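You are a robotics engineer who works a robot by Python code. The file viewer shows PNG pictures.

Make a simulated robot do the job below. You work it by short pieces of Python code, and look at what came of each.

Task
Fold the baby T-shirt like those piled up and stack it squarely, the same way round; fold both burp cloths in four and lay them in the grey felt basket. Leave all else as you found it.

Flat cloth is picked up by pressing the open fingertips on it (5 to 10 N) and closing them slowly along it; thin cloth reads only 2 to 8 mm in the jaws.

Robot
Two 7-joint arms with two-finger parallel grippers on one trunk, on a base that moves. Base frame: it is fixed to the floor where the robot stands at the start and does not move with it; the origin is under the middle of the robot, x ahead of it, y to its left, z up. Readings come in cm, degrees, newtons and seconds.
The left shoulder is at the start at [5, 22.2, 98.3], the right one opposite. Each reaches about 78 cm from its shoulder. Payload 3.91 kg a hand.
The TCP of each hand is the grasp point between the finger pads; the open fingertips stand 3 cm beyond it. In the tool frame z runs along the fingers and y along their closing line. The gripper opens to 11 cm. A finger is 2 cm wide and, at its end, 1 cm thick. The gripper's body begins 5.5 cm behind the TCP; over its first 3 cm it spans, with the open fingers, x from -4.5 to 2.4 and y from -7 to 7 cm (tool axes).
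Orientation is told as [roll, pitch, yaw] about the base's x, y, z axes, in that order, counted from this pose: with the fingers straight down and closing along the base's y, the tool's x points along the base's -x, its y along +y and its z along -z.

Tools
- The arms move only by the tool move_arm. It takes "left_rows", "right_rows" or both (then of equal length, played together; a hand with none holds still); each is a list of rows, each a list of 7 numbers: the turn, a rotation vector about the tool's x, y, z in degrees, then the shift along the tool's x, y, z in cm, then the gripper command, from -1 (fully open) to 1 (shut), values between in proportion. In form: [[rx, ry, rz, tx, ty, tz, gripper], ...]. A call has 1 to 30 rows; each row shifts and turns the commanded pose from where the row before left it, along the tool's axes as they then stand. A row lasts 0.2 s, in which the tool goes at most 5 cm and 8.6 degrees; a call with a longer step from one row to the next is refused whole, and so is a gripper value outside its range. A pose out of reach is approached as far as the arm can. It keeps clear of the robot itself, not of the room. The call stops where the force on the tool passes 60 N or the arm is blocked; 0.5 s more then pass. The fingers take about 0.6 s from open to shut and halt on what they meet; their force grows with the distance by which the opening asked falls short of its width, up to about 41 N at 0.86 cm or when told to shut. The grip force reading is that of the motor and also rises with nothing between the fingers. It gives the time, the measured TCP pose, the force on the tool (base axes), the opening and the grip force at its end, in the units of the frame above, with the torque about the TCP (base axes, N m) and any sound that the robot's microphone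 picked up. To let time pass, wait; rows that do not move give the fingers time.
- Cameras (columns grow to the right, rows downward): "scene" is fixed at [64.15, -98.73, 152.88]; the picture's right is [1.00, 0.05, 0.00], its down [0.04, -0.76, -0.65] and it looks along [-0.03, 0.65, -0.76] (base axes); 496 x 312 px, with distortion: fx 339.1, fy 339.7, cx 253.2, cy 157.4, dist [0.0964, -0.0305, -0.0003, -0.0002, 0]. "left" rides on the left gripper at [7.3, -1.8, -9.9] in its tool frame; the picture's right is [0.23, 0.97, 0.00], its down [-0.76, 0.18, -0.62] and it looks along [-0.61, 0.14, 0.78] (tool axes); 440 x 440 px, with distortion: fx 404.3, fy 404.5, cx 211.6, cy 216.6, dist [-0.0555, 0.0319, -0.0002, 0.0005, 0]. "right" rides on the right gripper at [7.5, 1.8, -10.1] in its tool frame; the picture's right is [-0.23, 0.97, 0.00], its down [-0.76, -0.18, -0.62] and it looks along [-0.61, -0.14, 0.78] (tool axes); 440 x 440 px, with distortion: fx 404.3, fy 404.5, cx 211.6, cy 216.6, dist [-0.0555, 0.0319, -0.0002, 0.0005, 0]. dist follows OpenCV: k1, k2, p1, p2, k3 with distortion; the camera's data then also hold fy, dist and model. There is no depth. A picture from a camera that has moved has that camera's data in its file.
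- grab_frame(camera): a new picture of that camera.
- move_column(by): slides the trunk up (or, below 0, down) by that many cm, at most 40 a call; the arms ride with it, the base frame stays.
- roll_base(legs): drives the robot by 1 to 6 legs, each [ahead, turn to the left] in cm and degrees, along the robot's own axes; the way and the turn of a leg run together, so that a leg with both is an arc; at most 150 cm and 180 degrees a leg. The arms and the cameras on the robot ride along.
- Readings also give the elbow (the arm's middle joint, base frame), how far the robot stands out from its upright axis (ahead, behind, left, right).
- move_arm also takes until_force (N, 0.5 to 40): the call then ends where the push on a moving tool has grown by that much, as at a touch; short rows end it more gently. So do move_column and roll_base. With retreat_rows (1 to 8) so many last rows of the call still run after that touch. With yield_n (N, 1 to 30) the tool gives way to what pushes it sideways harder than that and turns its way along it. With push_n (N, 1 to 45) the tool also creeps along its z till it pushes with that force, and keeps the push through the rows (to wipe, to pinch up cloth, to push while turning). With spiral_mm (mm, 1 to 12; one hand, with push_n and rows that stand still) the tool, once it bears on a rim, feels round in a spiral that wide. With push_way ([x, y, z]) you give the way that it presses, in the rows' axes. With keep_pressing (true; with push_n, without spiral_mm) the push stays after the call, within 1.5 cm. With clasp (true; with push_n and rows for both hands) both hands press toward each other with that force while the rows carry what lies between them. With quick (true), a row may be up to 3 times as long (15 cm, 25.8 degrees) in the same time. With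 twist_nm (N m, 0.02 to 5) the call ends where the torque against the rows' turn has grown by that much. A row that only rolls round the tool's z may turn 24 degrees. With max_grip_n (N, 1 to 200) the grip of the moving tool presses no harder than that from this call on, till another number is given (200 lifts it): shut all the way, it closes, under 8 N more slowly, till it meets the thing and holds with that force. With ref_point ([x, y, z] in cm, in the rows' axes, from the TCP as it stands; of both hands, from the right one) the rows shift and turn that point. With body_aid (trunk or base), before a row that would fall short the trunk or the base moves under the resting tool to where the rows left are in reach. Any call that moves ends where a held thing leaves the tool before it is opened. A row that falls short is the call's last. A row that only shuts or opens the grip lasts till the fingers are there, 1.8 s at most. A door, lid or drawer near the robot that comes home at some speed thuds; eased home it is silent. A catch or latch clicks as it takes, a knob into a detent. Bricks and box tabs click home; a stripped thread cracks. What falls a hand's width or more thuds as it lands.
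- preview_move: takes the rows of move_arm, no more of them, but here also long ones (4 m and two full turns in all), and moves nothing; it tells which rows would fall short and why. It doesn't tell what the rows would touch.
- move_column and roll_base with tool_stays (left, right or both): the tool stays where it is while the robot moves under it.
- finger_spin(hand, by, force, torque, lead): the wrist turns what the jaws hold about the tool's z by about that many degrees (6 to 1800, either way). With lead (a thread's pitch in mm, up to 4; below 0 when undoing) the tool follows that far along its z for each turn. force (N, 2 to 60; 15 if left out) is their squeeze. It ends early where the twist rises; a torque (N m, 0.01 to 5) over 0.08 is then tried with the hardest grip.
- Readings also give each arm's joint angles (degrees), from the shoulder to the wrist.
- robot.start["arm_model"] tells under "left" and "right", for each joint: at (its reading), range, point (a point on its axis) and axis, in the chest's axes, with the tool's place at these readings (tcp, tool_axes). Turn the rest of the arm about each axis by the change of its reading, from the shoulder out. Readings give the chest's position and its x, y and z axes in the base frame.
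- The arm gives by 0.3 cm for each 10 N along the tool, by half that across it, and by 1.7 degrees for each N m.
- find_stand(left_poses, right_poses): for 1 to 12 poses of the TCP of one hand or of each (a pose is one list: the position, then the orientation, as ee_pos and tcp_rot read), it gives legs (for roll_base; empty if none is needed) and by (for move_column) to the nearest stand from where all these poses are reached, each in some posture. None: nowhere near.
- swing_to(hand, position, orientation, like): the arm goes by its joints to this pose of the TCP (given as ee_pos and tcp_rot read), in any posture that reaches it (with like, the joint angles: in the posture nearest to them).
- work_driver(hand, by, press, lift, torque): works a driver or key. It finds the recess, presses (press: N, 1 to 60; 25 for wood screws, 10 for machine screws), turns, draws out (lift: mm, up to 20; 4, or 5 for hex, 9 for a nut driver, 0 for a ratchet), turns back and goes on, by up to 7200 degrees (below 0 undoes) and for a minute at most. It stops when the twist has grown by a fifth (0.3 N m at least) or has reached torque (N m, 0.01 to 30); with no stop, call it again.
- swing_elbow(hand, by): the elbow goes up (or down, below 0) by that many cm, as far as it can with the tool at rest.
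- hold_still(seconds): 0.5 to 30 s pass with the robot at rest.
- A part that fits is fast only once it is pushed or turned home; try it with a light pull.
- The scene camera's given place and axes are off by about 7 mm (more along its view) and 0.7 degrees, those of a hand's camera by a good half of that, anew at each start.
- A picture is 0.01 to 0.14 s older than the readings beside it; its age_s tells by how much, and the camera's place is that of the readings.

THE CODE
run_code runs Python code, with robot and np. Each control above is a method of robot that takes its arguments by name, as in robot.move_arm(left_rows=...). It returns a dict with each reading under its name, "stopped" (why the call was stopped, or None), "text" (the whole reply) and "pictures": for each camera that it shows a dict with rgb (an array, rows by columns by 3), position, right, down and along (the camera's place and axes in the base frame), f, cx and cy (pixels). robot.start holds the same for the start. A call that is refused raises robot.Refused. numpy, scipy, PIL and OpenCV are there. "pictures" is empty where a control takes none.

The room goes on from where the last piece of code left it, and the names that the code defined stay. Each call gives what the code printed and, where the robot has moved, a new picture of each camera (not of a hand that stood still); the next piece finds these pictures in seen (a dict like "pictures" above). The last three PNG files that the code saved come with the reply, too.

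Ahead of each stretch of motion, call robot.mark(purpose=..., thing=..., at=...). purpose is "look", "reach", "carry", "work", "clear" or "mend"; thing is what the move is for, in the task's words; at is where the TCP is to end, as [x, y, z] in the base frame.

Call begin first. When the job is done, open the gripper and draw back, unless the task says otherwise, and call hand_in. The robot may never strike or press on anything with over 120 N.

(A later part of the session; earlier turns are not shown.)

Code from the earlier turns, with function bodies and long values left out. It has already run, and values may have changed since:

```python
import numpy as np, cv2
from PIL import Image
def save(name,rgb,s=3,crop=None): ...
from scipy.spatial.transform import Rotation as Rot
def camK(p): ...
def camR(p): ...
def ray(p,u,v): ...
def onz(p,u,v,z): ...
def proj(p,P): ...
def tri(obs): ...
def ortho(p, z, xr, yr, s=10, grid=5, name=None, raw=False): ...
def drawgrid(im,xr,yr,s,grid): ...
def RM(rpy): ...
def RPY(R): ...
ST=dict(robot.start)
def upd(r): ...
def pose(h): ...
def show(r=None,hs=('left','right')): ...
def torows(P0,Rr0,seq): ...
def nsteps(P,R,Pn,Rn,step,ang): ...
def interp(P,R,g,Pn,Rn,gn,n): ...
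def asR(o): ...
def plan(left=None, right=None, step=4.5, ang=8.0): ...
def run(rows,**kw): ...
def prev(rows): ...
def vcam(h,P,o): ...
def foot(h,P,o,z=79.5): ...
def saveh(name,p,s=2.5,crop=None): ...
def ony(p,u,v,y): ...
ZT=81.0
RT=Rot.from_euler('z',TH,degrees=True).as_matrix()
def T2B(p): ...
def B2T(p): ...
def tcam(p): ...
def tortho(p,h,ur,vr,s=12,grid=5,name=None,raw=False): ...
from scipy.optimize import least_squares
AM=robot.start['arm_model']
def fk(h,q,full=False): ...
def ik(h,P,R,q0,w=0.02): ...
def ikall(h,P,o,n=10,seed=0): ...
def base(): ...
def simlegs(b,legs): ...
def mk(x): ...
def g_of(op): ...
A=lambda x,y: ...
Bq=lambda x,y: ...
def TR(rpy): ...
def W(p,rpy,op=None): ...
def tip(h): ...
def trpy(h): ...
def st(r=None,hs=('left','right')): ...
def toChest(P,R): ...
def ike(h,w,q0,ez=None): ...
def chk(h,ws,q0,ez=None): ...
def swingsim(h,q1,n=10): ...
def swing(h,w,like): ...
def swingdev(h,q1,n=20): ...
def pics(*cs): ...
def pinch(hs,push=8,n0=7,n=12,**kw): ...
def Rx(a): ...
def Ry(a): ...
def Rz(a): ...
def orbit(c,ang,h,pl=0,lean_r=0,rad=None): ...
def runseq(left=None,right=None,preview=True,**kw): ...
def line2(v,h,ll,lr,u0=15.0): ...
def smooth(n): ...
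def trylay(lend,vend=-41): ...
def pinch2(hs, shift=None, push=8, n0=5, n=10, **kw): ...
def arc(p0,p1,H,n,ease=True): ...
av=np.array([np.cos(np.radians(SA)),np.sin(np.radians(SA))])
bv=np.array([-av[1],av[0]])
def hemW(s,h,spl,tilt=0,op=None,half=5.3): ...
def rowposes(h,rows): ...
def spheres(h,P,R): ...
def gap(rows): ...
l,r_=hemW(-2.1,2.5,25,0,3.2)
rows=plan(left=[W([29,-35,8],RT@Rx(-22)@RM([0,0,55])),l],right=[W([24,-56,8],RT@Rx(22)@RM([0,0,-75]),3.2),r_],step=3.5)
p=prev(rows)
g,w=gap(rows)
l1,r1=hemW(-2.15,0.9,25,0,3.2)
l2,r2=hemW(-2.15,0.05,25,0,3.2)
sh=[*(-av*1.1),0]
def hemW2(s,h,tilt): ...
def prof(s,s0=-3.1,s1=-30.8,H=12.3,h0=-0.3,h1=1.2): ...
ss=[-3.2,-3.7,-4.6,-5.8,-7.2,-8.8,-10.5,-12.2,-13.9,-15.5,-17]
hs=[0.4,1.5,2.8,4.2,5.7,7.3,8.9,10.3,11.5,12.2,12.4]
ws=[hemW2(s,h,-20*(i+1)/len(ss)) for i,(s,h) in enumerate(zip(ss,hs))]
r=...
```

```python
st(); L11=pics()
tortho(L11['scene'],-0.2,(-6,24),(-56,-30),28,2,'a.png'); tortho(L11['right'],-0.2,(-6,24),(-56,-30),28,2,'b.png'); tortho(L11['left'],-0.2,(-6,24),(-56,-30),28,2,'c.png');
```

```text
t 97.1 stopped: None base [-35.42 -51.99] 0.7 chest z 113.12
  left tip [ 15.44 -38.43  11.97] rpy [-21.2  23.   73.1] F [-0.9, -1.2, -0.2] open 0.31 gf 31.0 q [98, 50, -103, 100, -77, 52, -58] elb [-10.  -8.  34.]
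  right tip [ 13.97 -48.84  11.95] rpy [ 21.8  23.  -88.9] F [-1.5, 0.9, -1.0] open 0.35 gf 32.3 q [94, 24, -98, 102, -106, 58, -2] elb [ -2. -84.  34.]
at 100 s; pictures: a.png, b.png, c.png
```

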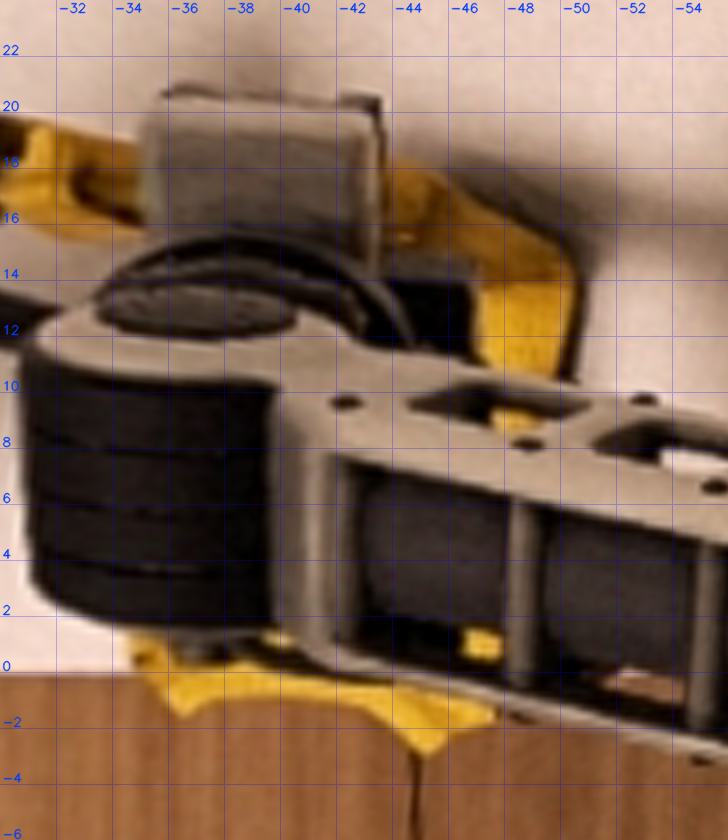

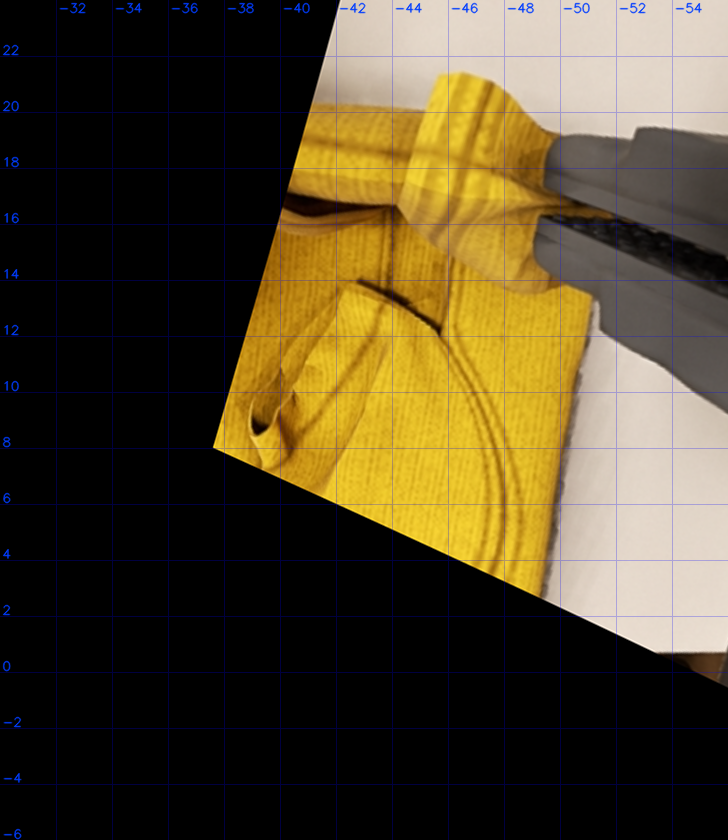

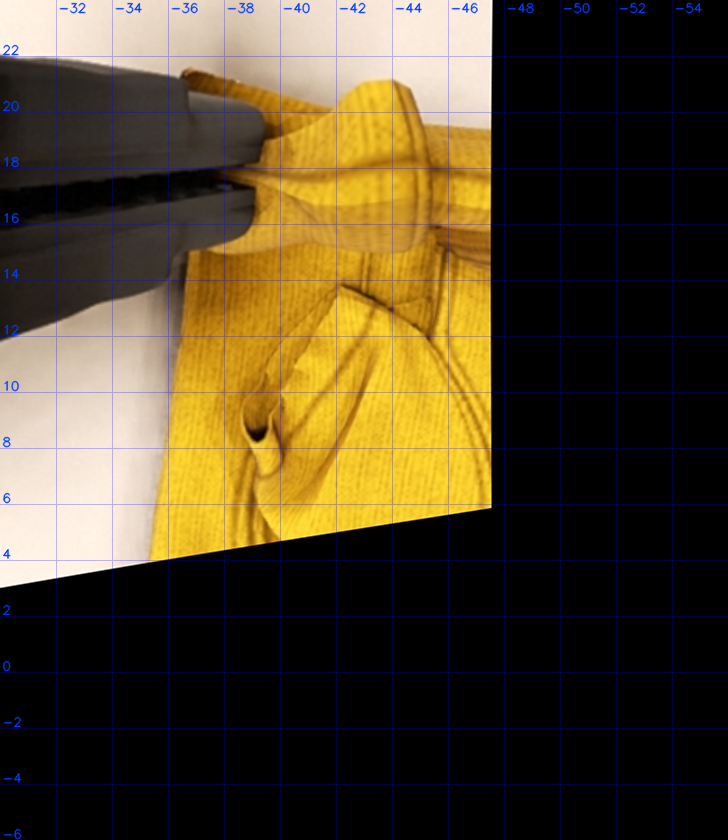

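```python
ss=[-18.2,-19.7,-21.3,-22.9,-24.5,-26,-27.4,-28.6,-29.6,-30.3,-30.7]
hs=[12.2,11.5,10.4,9.0,7.6,6.1,4.7,3.5,2.5,1.8,1.4]
ws=[hemW2(s,h,-20-30*(i+1)/len(ss)) for i,(s,h) in enumerate(zip(ss,hs))]
robot.mark(purpose='work',thing='baby T-shirt',at=[float(x) for x in ws[-1][0][0]])
r=runseq([w[0] for w in ws],[w[1] for w in ws])
if r:
    st(r); L12=pics()
    save('a.png',L12['scene']['rgb'],8,(180,180,320,290)); tortho(L12['right'],0.3,(-6,24),(-56,-30),28,2,'b.png'); tortho(L12['left'],0.3,(-6,24),(-56,-30),28,2,'c.png');
```

```text
11 rows: every row is in reach
t 102.7 stopped: None base [-35.43 -51.99] 0.7 chest z 113.1
  left tip [  1.95 -36.6    1.44] rpy [-52.8  15.9  62.2] F [-0.2, -0.6, 2.1] open 0.31 gf 30.6 q [8, 71, -47, 134, -162, 29, -32] elb [-28.  -2.  21.]
  right tip [  0.47 -46.94   1.36] rpy [ 52.7  15.7 -78.5] F [0.8, -0.5, -1.2] open 0.35 gf 31.6 q [94, -6, -135, 125, -163, 85, 64] elb [ -1. -70.  33.]
  > left joints allow a turn about the tool's z of: [140.0, -270.0]
  > right joints allow a turn about the tool's z of: [110.0, -260.0]
at 103 s; pictures: scene, right, left, a.png, b.png, c.png
```

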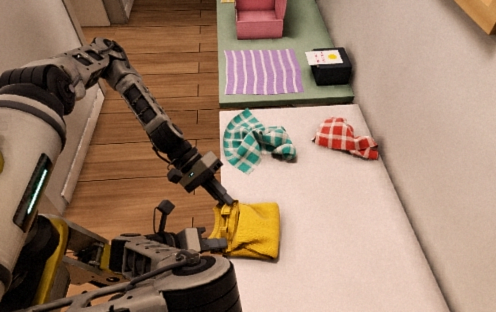

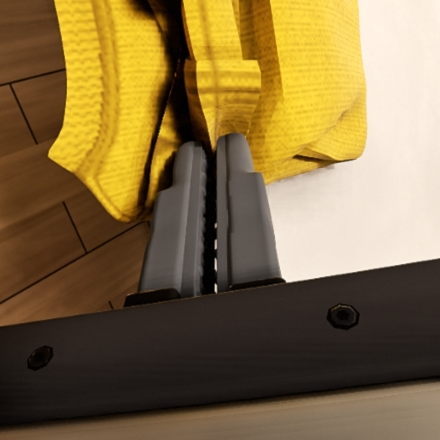

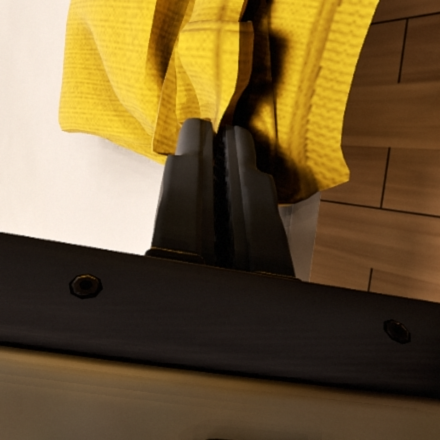

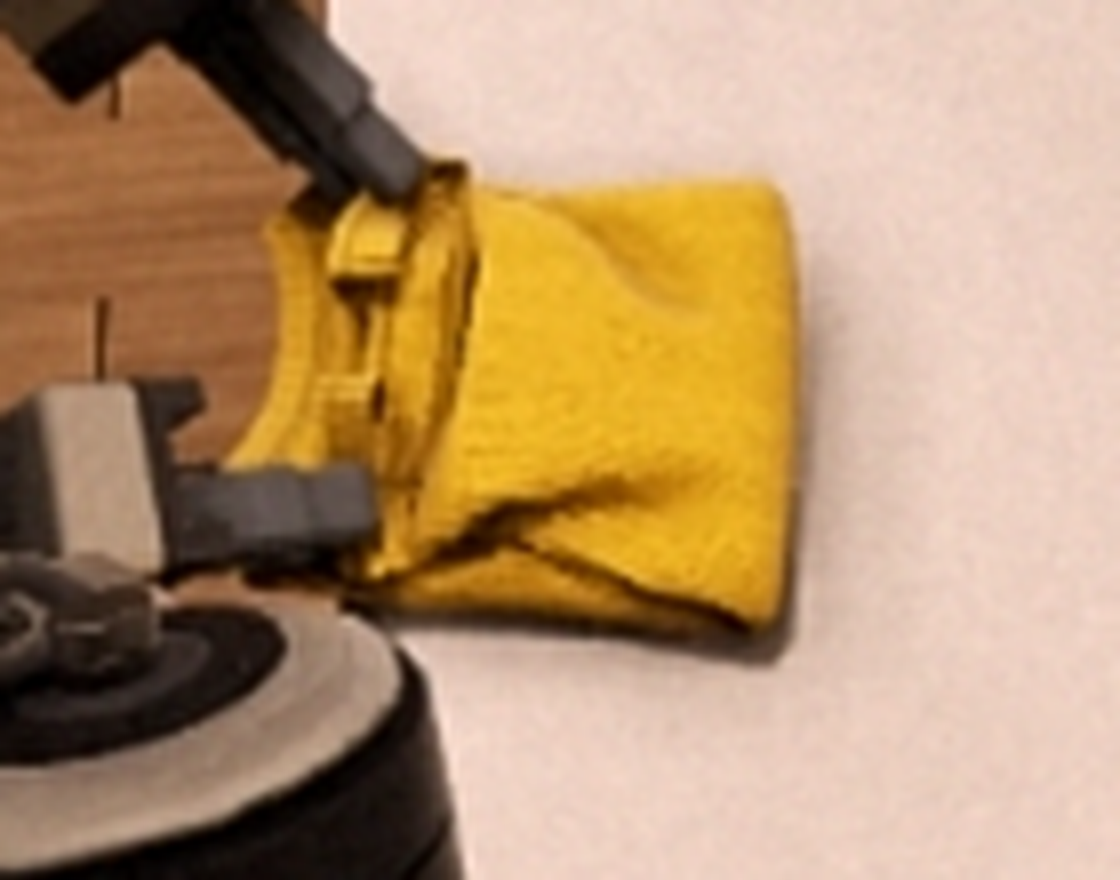

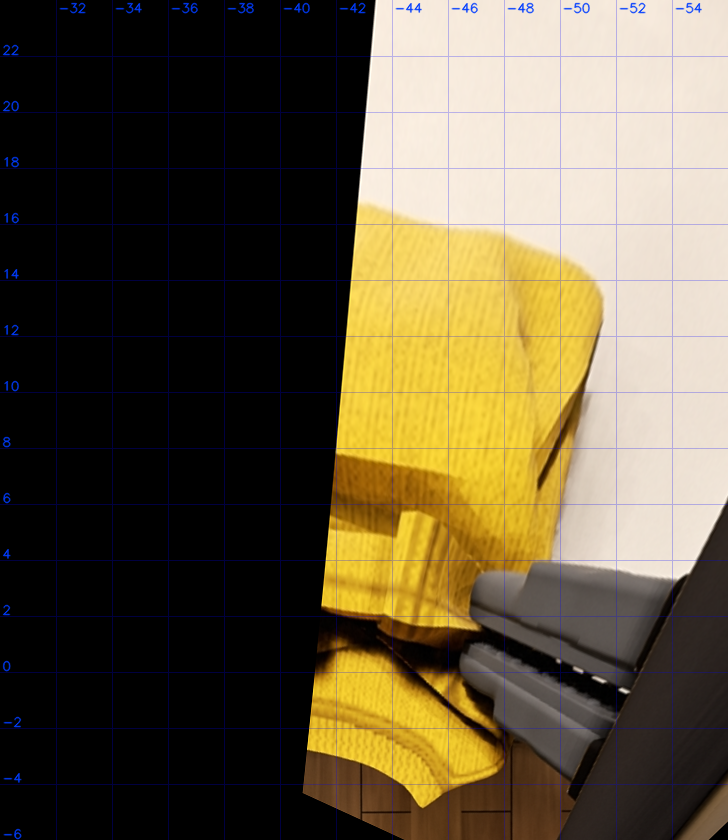

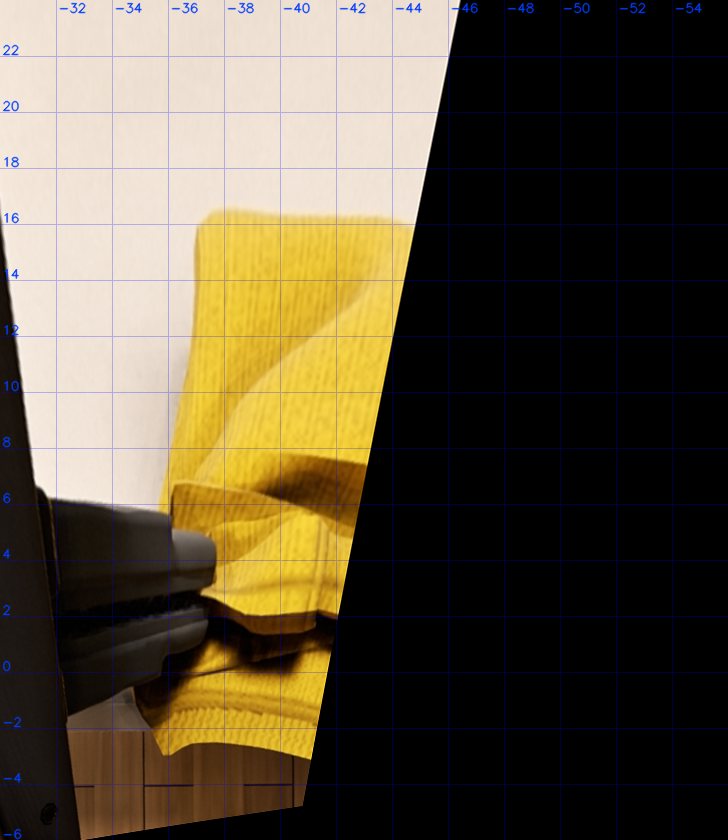

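```python
ws=[hemW(s,h,25,t,None,5.35) for s,h,t in[(-31.1,1.35,-49),(-31.7,1.3,-47),(-32.3,1.25,-45),(-32.8,1.2,-44),(-33.0,1.2,-43)]]
robot.mark(purpose='work',thing='baby T-shirt',at=[float(x) for x in ws[-1][0][0]])
r=runseq([w[0] for w in ws],[w[1] for w in ws])
if r:
    st(r); L12=pics()
    save('a.png',L12['scene']['rgb'],8,(180,180,320,290)); tortho(L12['left'],0.0,(-8,22),(-56,-30),28,2,'c.png');
```

```text
5 rows: every row is in reach
t 104.3 stopped: None base [-35.42 -51.99] 0.7 chest z 113.13
  left tip [ -0.39 -36.02   1.16] rpy [-45.7  18.1  64.6] F [0.2, -1.6, 1.6] open 0.31 gf 31.0 q [7, 74, -46, 138, -152, 33, -36] elb [-29.  -2.  23.]
  right tip [ -1.79 -46.71   1.29] rpy [ 45.8  18.  -80.4] F [0.7, 1.1, -1.0] open 0.35 gf 31.4 q [94, -4, -131, 128, -159, 81, 64] elb [ -0. -71.  33.]
  > left joints allow a turn about the tool's z of: [150.0, -280.0]
  > right joints allow a turn about the tool's z of: [120.0, -260.0]
at 105 s; pictures: scene, right, left, a.png, c.png
```

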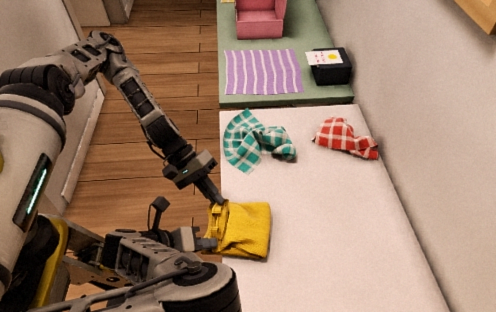

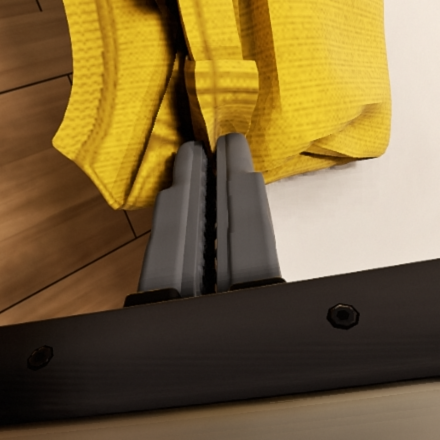

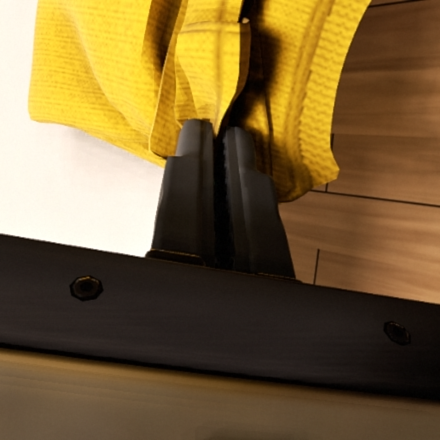

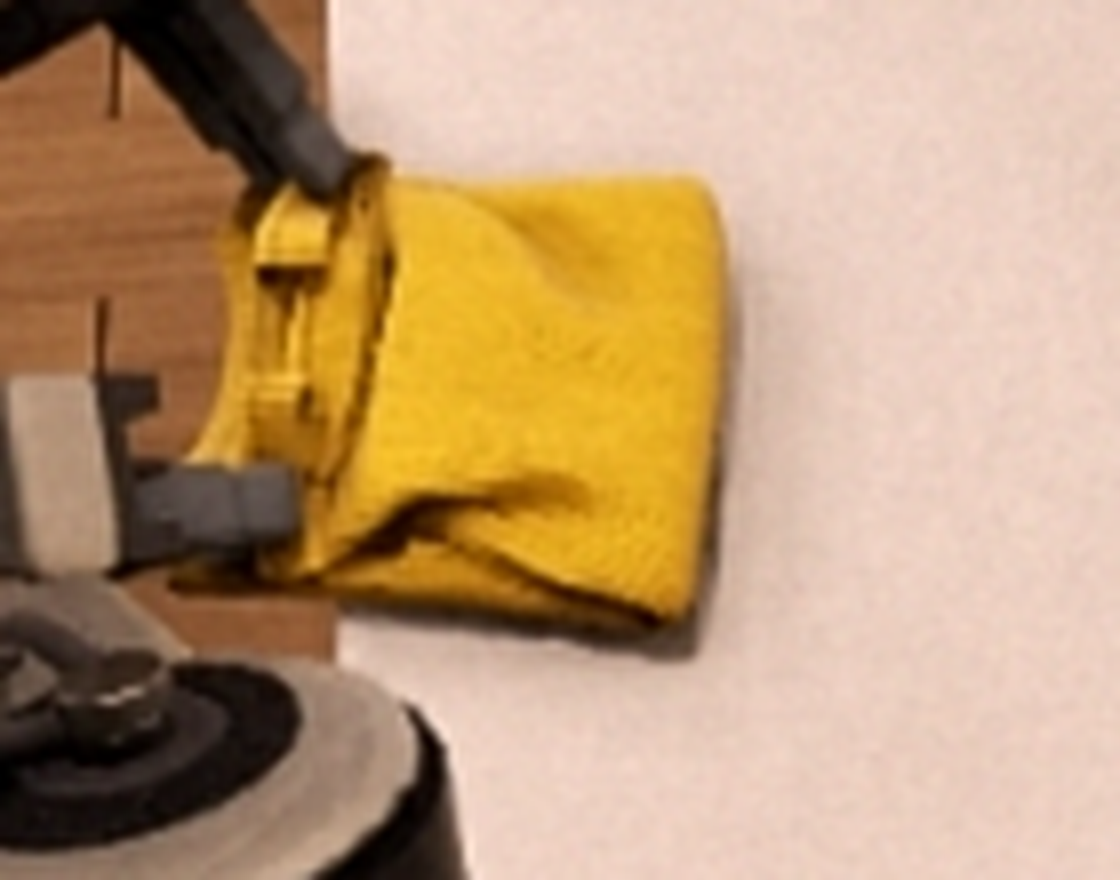

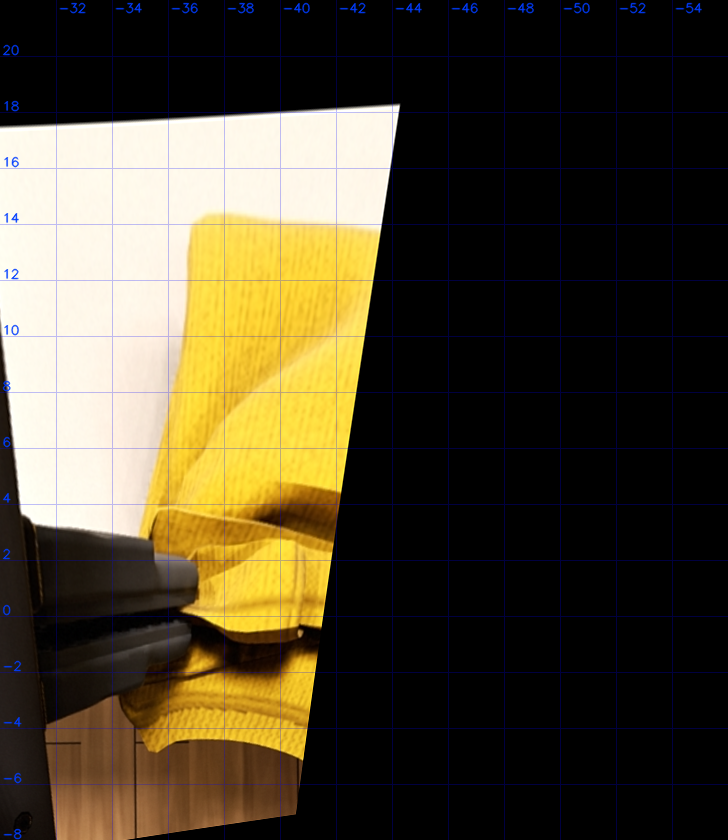

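```python
def upaxis(h):
    y=RT.T@pose(h)[1][:,1]; return y*np.sign(y[2])
b3=np.array([*bv,0]); a3=np.array([*av,0]); z3=np.array([0,0,1.])
Lw=[];Rw=[]
for h,s,lst in(('left',1,Lw),('right',-1,Rw)):
    t=tip(h); R=pose(h)[1]; u=upaxis(h)
    lst.append(W(t+u*1.8,R,4.0)); lst.append(W(t+u*1.8+b3*s*4.0+z3*0.3,R,4.4)); lst.append(W(t+u*1.8+b3*s*7+z3*4+a3*1.0,R,4.6))
rows=plan(left=Lw,right=Rw,step=[0.4,1.2,2.6]); p=prev(rows)
if 'every row' in p['text']:
    robot.mark(purpose='clear',thing='baby T-shirt',at=[float(x) for x in Lw[-1][0]])
    r=run(rows); st(r); L13=pics()
    save('a.png',L13['scene']['rgb'],8,(180,180,320,290)); tortho(L13['scene'],0.5,(-8,22),(-56,-30),28,2,'c.png');
```

```text
11 rows: every row is in reach
t 108.6 stopped: None base [-35.42 -51.99] 0.7 chest z 113.12
  left tip [  2.93 -29.41   6.42] rpy [-45.8  18.   64.5] F [-0.6, 0.9, 0.2] open 4.64 gf 0.1 q [16, 90, -44, 133, -116, 22, -57] elb [-29.  -0.  31.]
  right tip [ -0.52 -53.9    6.5 ] rpy [ 45.8  18.  -80.3] F [0.2, 1.7, -0.9] open 4.56 gf 0.0 q [107, 12, -135, 142, -162, 76, 63] elb [ -1. -79.  39.]
  > left joints allow a turn about the tool's z of: [110.0, -220.0]
  > right joints allow a turn about the tool's z of: [130.0, -260.0]
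at 109 s; pictures: scene, right, left, a.png, c.png
```

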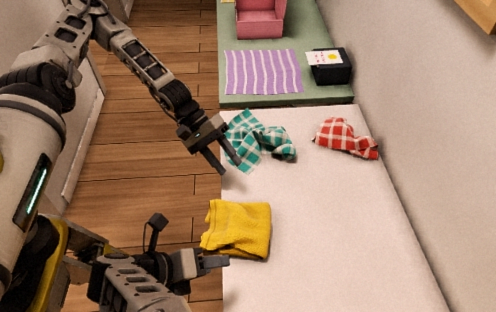

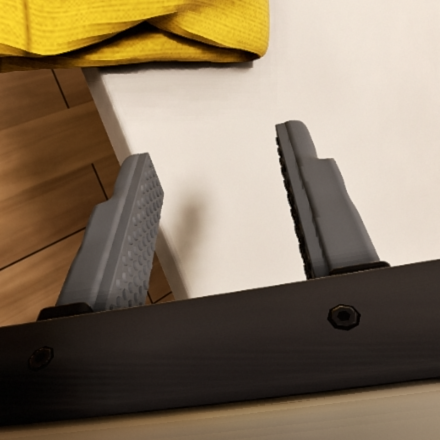

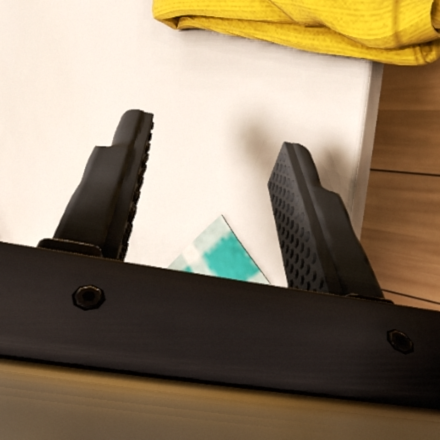

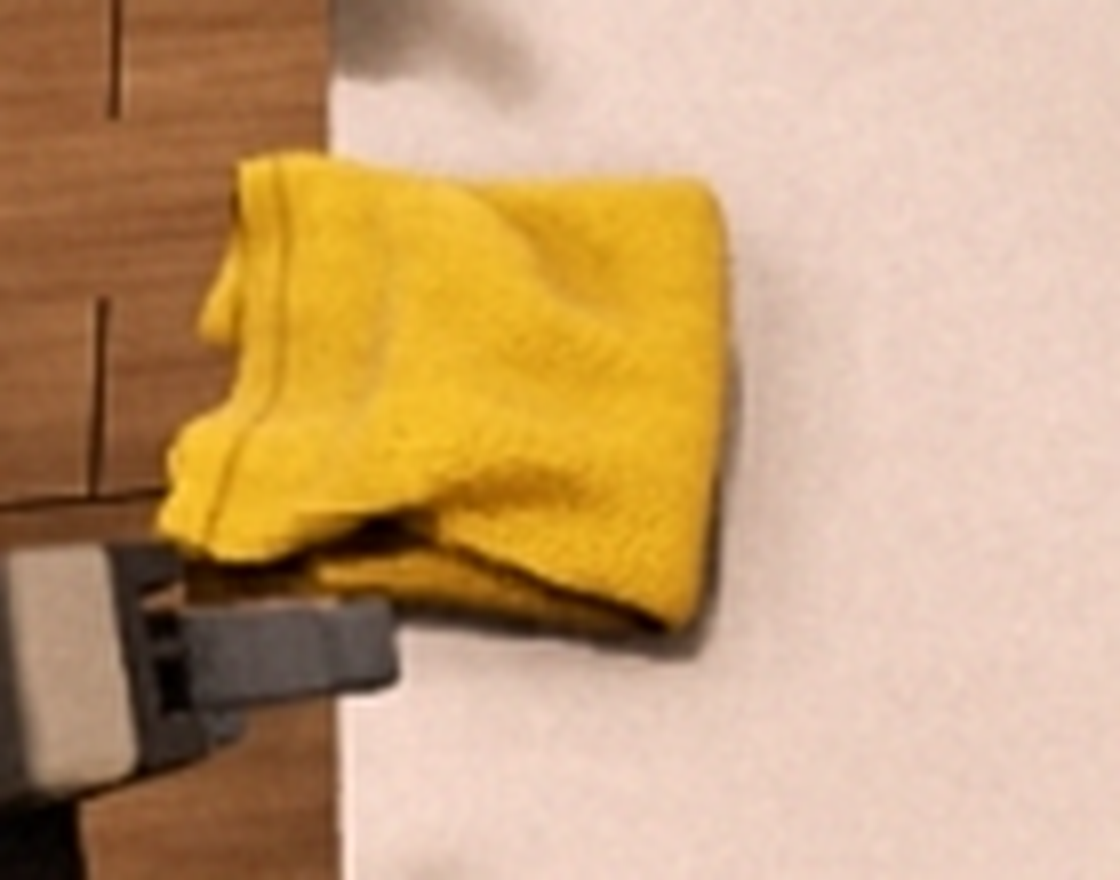

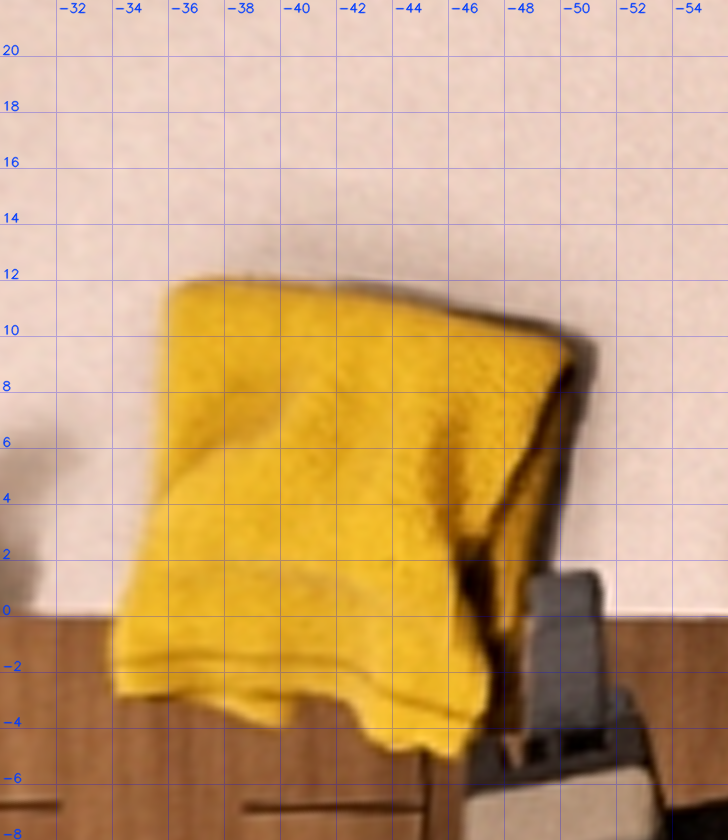

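```python
for c,pts in(('left',[(372,66),(366,170)]),('right',[(84,72),(150,240)])):
    print(c,[B2T(onz(L13[c],u,v,ZT-0.9)) for u,v in pts])
def clampR(phi,psi,spl=30): return RT@Rz(psi)@Ry(phi)@Rx(-spl)@RM([0,0,90])
Lw=[W([-1.5,-30,3.0],clampR(-62,-8),8),W([-1.3,-31.5,0.3],clampR(-70,-8),8),W([-0.9,-41.2,0.3],clampR(-70,-8),8)]
Rw=[W([0,-63,14],RT@Ry(-22)@Rx(15)@RM([0,0,-55]),6),W([0,-68,20],RT@Ry(-12)@Rx(8)@RM([0,0,-30]),8),W([-1,-74,27],[0,0,15],11)]
rows=plan(left=Lw,right=Rw,step=[3.5,2.0,1.6]); p=prev(rows); gap(rows)
```

```text
left [array([ -0.24, -33.9 ,  -0.9 ]), array([ -0.63, -29.23,  -0.9 ])]
right [array([ -0.88, -49.2 ,  -0.9 ]), array([ -0.93, -58.2 ,  -0.9 ])]
17 rows: left hand would fall short: row 4, 5, 6, 7, 8, 9, 10, 11, 12, 13, 14, 15, 16, 17 (row 4: joint 3, 5 at its end (1 is at the shoulder); short by 0.6 cm and 2.0 degrees; another posture of the arm reaches the last pose; with body_aid the robot looks for a place from which the rows are in reach)
right hand would fall short: row 1, 2, 3, 4, 5, 6, 7, 8, 9, 10, 11, 12, 13, 14, 15, 16, 17 (row 1: joint 4 at its end (1 is at the shoulder); short by 0.5 cm and 1.0 degrees; another posture of the arm reaches the last pose; with body_aid the robot looks for a place from which the rows are in reach)
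hand gap 18.1 (row 1), wall 40.1
at 109 s; pictures: scene
```

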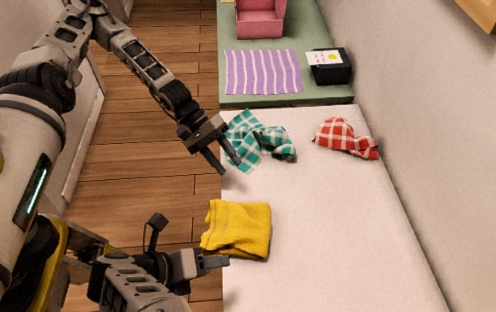

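```python
a=tortho(L13['left'],-0.9,(-8,16),(-42,-22),30,2); b=tortho(L13['right'],-0.9,(-8,16),(-62,-42),30,2)
Image.fromarray(np.hstack([a,b])).save('a.png')
def overlay(p,name,crop,s=8,hs=('left','right')):
    im=np.array(Image.fromarray(np.asarray(p['rgb']).astype(np.uint8)).crop(crop).resize(((crop[2]-crop[0])*s,(crop[3]-crop[1])*s),Image.LANCZOS))
    for h in hs:
        P,R=pose(h); op=ST[h+'_opening']
        for sg in(-1,1):
            pts=[P+R@np.array([x,sg*y,3]) for x,y in((-1,op/2),(1,op/2),(1,op/2+1),(-1,op/2+1))]
            uv=(proj(p,pts)+.5-np.array(crop[:2]))*s
            cv2.polylines(im,[uv.astype(np.int32)],True,(255,0,0),1)
    Image.fromarray(im).save(name)
overlay(L13['scene'],'b.png',(180,140,290,290),6)
```

```text
at 109 s; pictures: a.png, b.png
```

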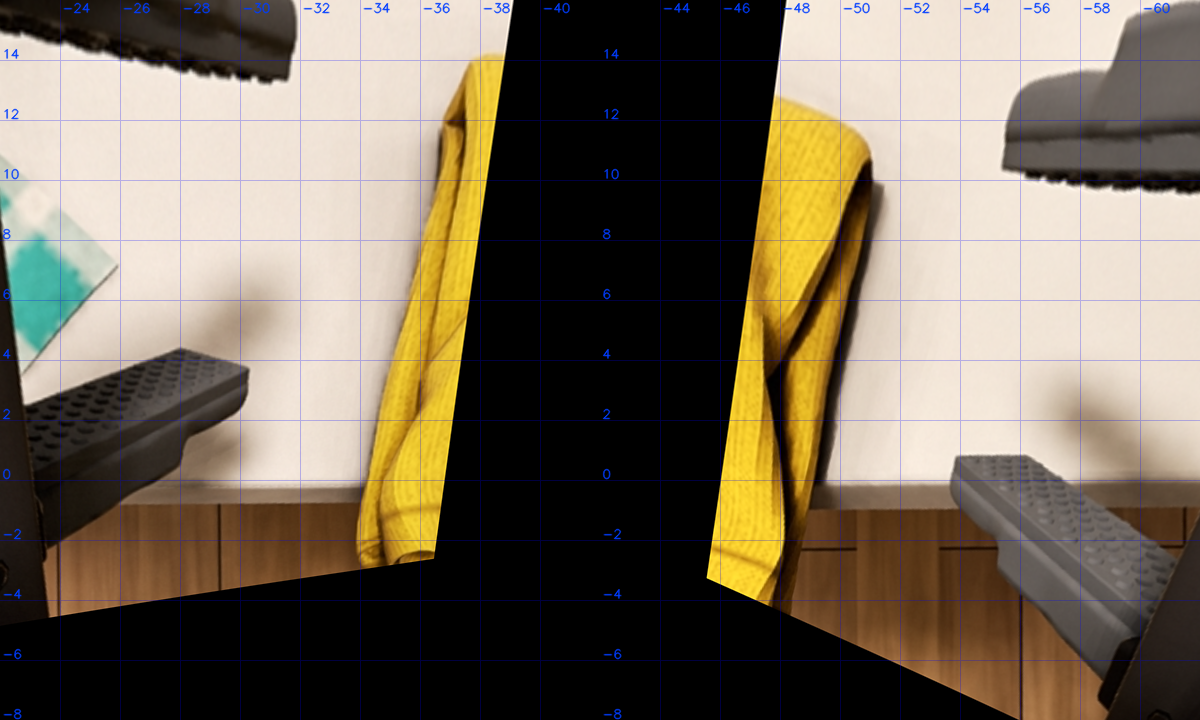

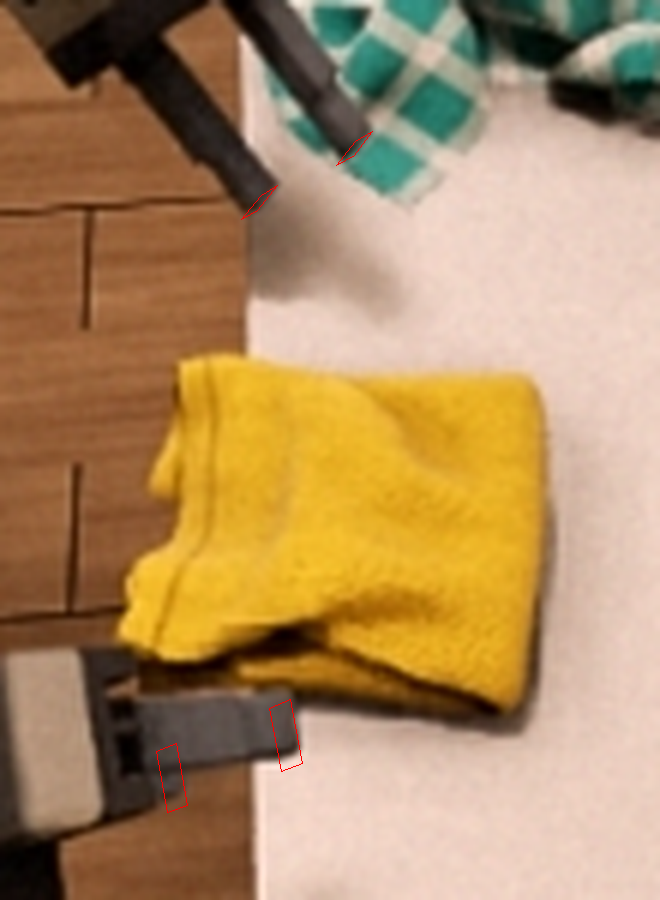

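```python
def short(p): 
    t=p['text']; return 'OK' if 'every row' in t else t[:175]
def pv(rows): return robot.preview_move(**{k:v[:30] for k,v in rows.items()})
Rw=[W([2,-58,9],RT@Ry(-28)@Rx(18)@RM([0,0,-80]),6),W([2,-66,17],RT@Ry(-10)@Rx(8)@RM([0,0,-35]),8),W([-1,-74,25],[0,0,10],11)]
print('R',short(pv(plan(right=Rw,step=4))))
for phi in(-55,-62,-70):
  for spl in(15,30,42):
    Lw=[W([-1.5,-31,2.5],clampR(phi+4,-8,spl),8),W([-1.3,-33,0.4],clampR(phi,-8,spl),8),W([-0.7,-41.2,0.4],clampR(phi,-8,spl),8)]
    print(phi,spl,short(pv(plan(left=Lw,right=Rw,step=[3.5,2.0,1.6]))))
```

```text
R OK
-55 15 OK
-55 30 left hand would fall short: row 3, 5, 6, 7, 8, 9, 10, 11, 12 (row 3: joint 5 at its end (1 is at the shoulder); short by 1.9 cm and 3.0 degrees; another posture of the arm rea
-55 42 left hand would fall short: row 9, 10, 11, 12, 13, 14, 15, 16, 17 (row 9: joint 1 at its end (1 is at the shoulder); short by 0.5 cm and 1.0 degrees; another posture of the ar
-62 15 OK
-62 30 left hand would fall short: row 2, 3, 5, 6, 7, 8, 9, 10, 11, 12, 13, 14, 15 (row 2: joint 5 at its end (1 is at the shoulder); short by 1.2 cm and 3.0 degrees; another posture
-62 42 left hand would fall short: row 7, 8, 9, 10, 11, 12, 13, 14, 15, 16, 17 (row 7: joint 1 at its end (1 is at the shoulder); short by 0.5 cm and 1.0 degrees; another posture of 
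-70 15 OK
-70 30 left hand would fall short: row 2, 3, 5, 6, 7, 8, 9, 10, 11 (row 2: joint 5 at its end (1 is at the shoulder); short by 2.3 cm and 8.0 degrees; another posture of the arm reac
-70 42 OK
at 109 s; pictures: scene
```

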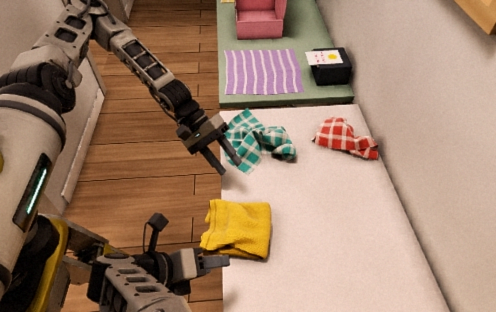

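```python
def chestAt(u,v,hd,z):
    P=T2B([u,v,0]); P[2]=z; return P,RT@Rz(hd)
def ikc(h,w,q0,ch,wq=0.01):
    c,C=ch; P=C.T@(w[0]-c); R=C.T@w[1]; lo,hi=np.array(AM[h]['range']).T; q0=np.array(q0,float)
    def f(q):
        p,r=fk(h,q); m=np.maximum(0,np.maximum(lo+15-q,q-hi+15))
        return np.r_[(p-P)*3,Rot.from_matrix(r.T@R).as_rotvec(degrees=True)*1.5,(q-q0)*wq,m*0.02]
    s=least_squares(f,np.clip(q0,lo+.1,hi-.1),bounds=(lo,hi),max_nfev=40); return s.x,np.linalg.norm(s.fun[:6])/3
def track(h,ws,q0,ch,w0=None,verbose=True,n=4):
    q=np.array(q0,float); c,C=ch
    if w0 is None:
        p,r=fk(h,q); w0=(C@p+c,C@r)
    worst=0
    for w in ws:
        for P,R,_ in interp(w0[0],w0[1],0,w[0],w[1],0,n):
            q,e=ikc(h,(P,R),q,ch); worst=max(worst,e)
        w0=w; pts=fk(h,q,True)[2]
        if verbose: print('  ',B2T(w[0]+3*w[1][:,2]).round(0),q.round(0).astype(int).tolist(),'err %.2f'%worst,'elb',pts[3].round(0),'wr',pts[5].round(0))
    return q,worst
for bu,z,phi,spl in[(-44,113,-60,20),(-44,113,-55,25),(-44,103,-65,20),(-48,113,-60,20)]:
    print(bu,z,phi,spl); ch=chestAt(bu,-52,0.7,z)
    ws=[W([-1.3,-33,0.4],clampR(phi,-8,spl)),W([-0.7,-41.2,0.4],clampR(phi,-8,spl)),W([5,-42,14],clampR(-15,-8,spl)),W([5,-50,24],clampR(0,30,spl))]
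    track('left',ws,ST['left_joint angles'],ch)
```

```text
-44 113 -60 20
   [ -1. -33.   0.] [-10, 55, -23, 124, -157, 25, -57] err 0.00 elb [  4.  46. -18.] wr [ 26.  29. -21.]
   [ -1. -41.   0.] [-10, 24, -19, 125, -158, 44, -82] err 0.00 elb [  2.  34. -27.] wr [ 27.  20. -21.]
   [  5. -42.  14.] [51, 21, -29, 101, -121, 109, -53] err 0.00 elb [ 28.  32. -17.] wr [45. 18.  2.]
   [  5. -50.  24.] [81, 16, -52, 89, -103, 105, 5] err 0.00 elb [34. 29. -3.] wr [45.  8. 13.]
-44 113 -55 25
   [ -1. -33.   0.] [7, 67, -41, 122, -149, 20, -49] err 0.00 elb [  8.  49. -12.] wr [ 28.  30. -20.]
   [ -1. -41.   0.] [5, 45, -35, 124, -154, 39, -59] err 0.00 elb [  8.  42. -22.] wr [ 29.  22. -20.]
   [  5. -42.  14.] [54, 30, -37, 100, -109, 97, -51] err 0.00 elb [ 27.  36. -14.] wr [45. 19.  1.]
   [  5. -50.  24.] [76, 17, -47, 93, -106, 103, 4] err 0.00 elb [33. 30. -6.] wr [44. 10. 12.]
-44 103 -65 20
   [ -1. -33.   0.] [-7, 67, -17, 137, -158, 30, -42] err 0.01 elb [  5.  49. -12.] wr [ 26.  29. -13.]
   [ -1. -41.   0.] [-1, 32, -21, 138, -160, 54, -68] err 0.01 elb [  6.  37. -26.] wr [ 26.  21. -13.]
   [  5. -42.  14.] [71, 26, -37, 97, -104, 109, -44] err 0.01 elb [31. 34. -8.] wr [45. 18. 12.]
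   [  5. -50.  24.] [101, 16, -61, 77, -87, 104, 4] err 0.01 elb [33. 29.  7.] wr [45.  8. 23.]
-48 113 -60 20
   [ -1. -33.   0.] [4, 56, -34, 118, -154, 25, -55] err 0.00 elb [  8.  46. -17.] wr [ 30.  29. -21.]
   [ -1. -41.   0.] [1, 29, -25, 118, -157, 42, -74] err 0.00 elb [  7.  36. -26.] wr [ 31.  20. -21.]
   [  5. -42.  14.] [56, 19, -31, 90, -122, 105, -59] err 0.00 elb [ 29.  31. -15.] wr [49. 18.  2.]
   [  5. -50.  24.] [81, 12, -49, 77, -109, 105, -4] err 0.00 elb [34. 27. -3.] wr [49.  8. 13.]
at 109 s; pictures: none, as the robot has not moved
```

```python
robot.mark(purpose='reach',thing='folded baby T-shirt',at=[float(x) for x in W([-0.7,-41.2,0.4],clampR(-58,-8,20))[0]])
r=upd(robot.roll_base(legs=[[-8,0]])); st(r)
Rw=[W([-5,-58,9],RT@Ry(-28)@Rx(18)@RM([0,0,-80]),6),W([-5,-66,17],RT@Ry(-10)@Rx(8)@RM([0,0,-35]),8),W([-8,-76,25],[0,0,15],11)]
for phi,spl in[(-62,18),(-58,20),(-55,20),(-55,15),(-50,20)]:
    Lw=[W([-3,-30.5,3.0],clampR(phi+4,-8,spl),8),W([-1.3,-32.5,0.4],clampR(phi,-8,spl),8),W([-0.8,-41.2,0.4],clampR(phi,-8,spl),8)]
    rows=plan(left=Lw,right=Rw,step=[3.5,2.5,1.8]); s=short(pv(rows)); print(phi,spl,s)
    if s=='OK':
        PHI,SPL=phi,spl; r=run(rows); st(r); L14=pics(); save('a.png',L14['scene']['rgb'],7,(150,160,310,290)); break
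```

```text
t 110.1 stopped: None base [-43.29 -52.62] 0.8 chest z 113.13
  left tip [ -5.21 -29.54   6.38] rpy [-45.8  18.1  64.5] F [-1.8, -2.0, -0.8] open 4.64 gf 0.1 q [16, 90, -44, 133, -117, 22, -56] elb [-37.  -0.  31.]
  right tip [ -8.65 -54.     6.46] rpy [ 45.8  18.  -80.3] F [0.0, -0.5, -2.1] open 4.56 gf 0.0 q [107, 11, -135, 142, -162, 76, 63] elb [-10. -79.  39.]
-62 18 OK
t 114.0 stopped: None base [-43.33 -52.62] 0.8 chest z 113.19
  left tip [ -0.87 -41.16   0.41] rpy [-62.8   8.2  66. ] F [0.2, -0.1, 1.8] open 8.03 gf 0.0 q [-12, 26, -20, 126, -164, 41, -77] elb [-43. -18.   5.]
  right tip [ -8.1  -75.96  25.05] rpy [-0.1  0.  15. ] F [-0.8, 3.8, -1.8] open 10.96 gf 0.1 q [140, 57, -119, 118, -61, 92, -140] elb [-26. -99.  45.]
  > left joints allow a turn about the tool's z of: [90.0, -70.0]
  > right joints allow a turn about the tool's z of: [320.0, -30.0]
at 114 s; pictures: scene, right, left, a.png
```

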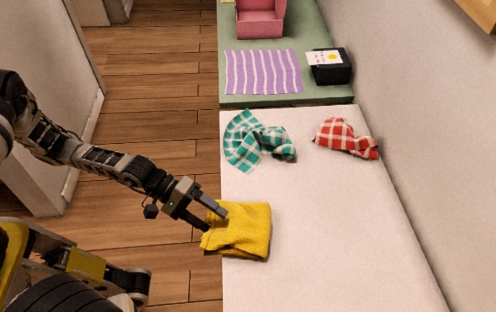

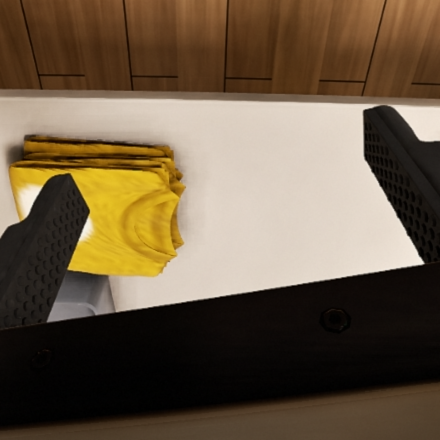

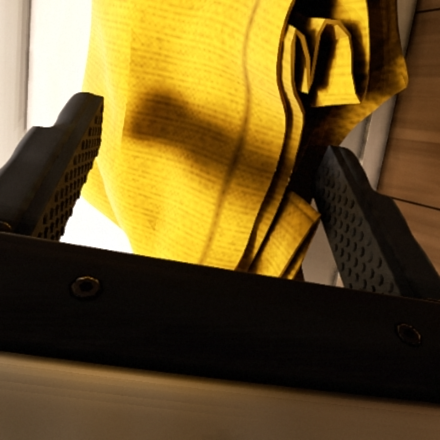

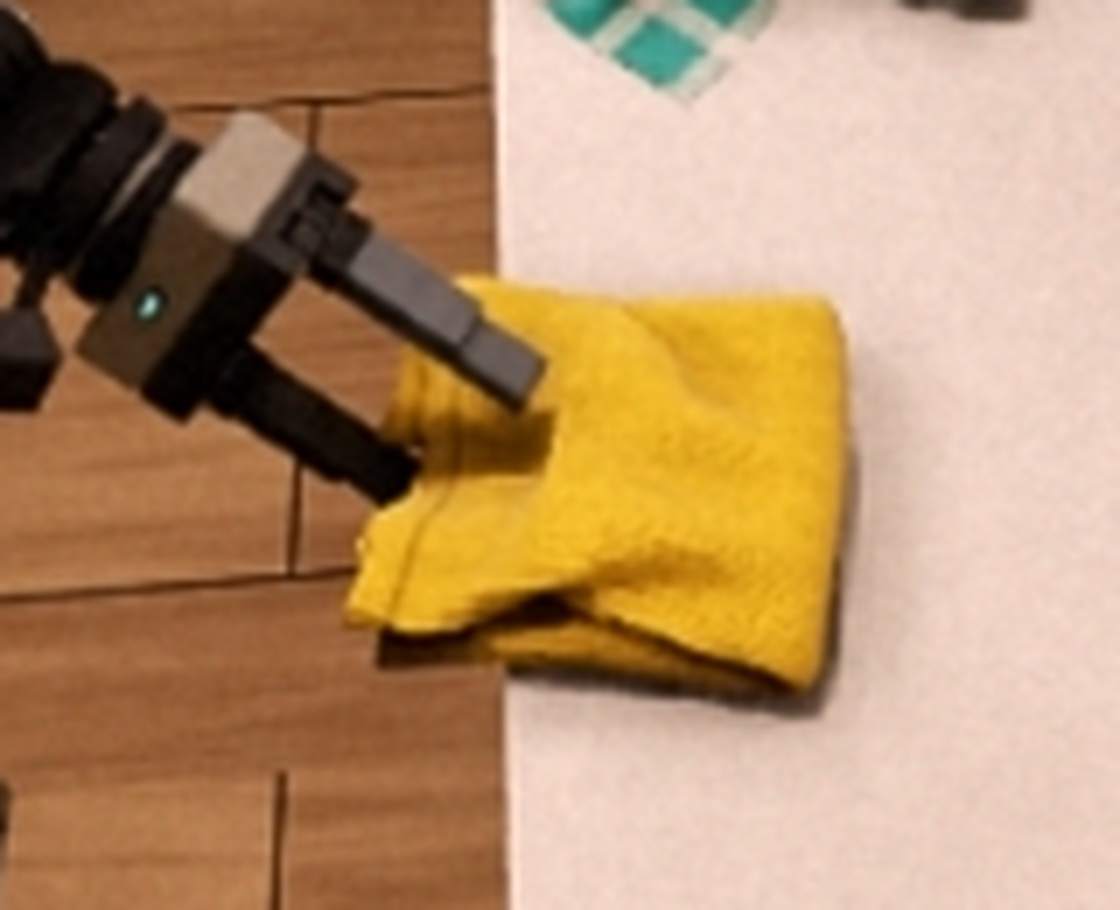

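```python
save('a.png',L14['left']['rgb'],4,(200,0,440,300))
P,R=pose('left')
for sg in(-1,1): print([B2T(P+R@np.array([x,sg*4.0,3])) for x in(-1,1)])
print(tri([(L14['left'],408,88),(L13['scene'],180+160/8,180+520/8)]), )
X,e=tri([(L14['left'],319,212),(L14['scene'],150+385/7,160+425/7)]); print(B2T(X),e)
```

```text
[array([  1.41, -40.53,   3.79]), array([  0.61, -42.34,   4.08])]
[array([ -2.34, -39.97,  -3.25]), array([ -3.15, -41.78,  -2.97])]
(array([ 49.49, -61.56,  77.15]), [0.07, 0.07])
[ -4.19 -39.11  -1.75] [0.42, 0.42]
at 114 s; pictures: a.png
```

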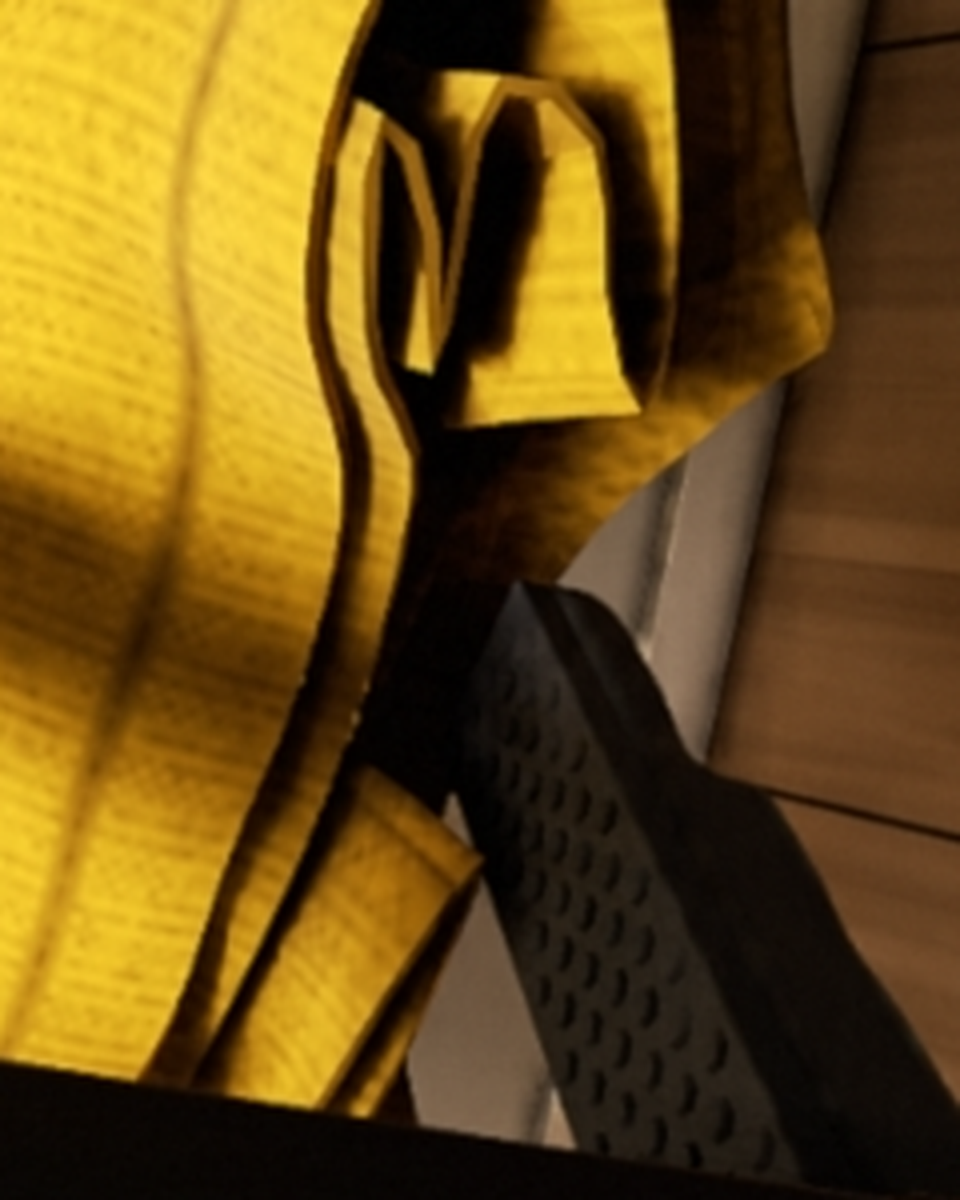

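```python
Rc=clampR(PHI,-8,SPL)
rows=plan(left=[W([-0.9,-41.2,-1.0],Rc,11),W([1.3,-41.4,-1.0],Rc,11)],step=[0.5,0.75]); s=short(pv(rows)); print(s)
if s=='OK':
    r=run(rows); st(r,('left',)); L15=pics(); save('a.png',L15['left']['rgb'],2.5); save('b.png',L15['scene']['rgb'],7,(150,160,310,290))
```

```text
OK
t 115.6 stopped: None base [-43.33 -52.62] 0.8 chest z 113.09
  left tip [  1.33 -41.52  -1.07] rpy [-63.4   8.3  65.9] F [-0.9, 1.2, 0.6] open 11.0 gf 0.0 q [-10, 21, -18, 120, -160, 39, -85] elb [-42. -20.   4.]
  > left joints allow a turn about the tool's z of: [90.0, -60.0]
at 116 s; pictures: scene, left, a.png, b.png
```

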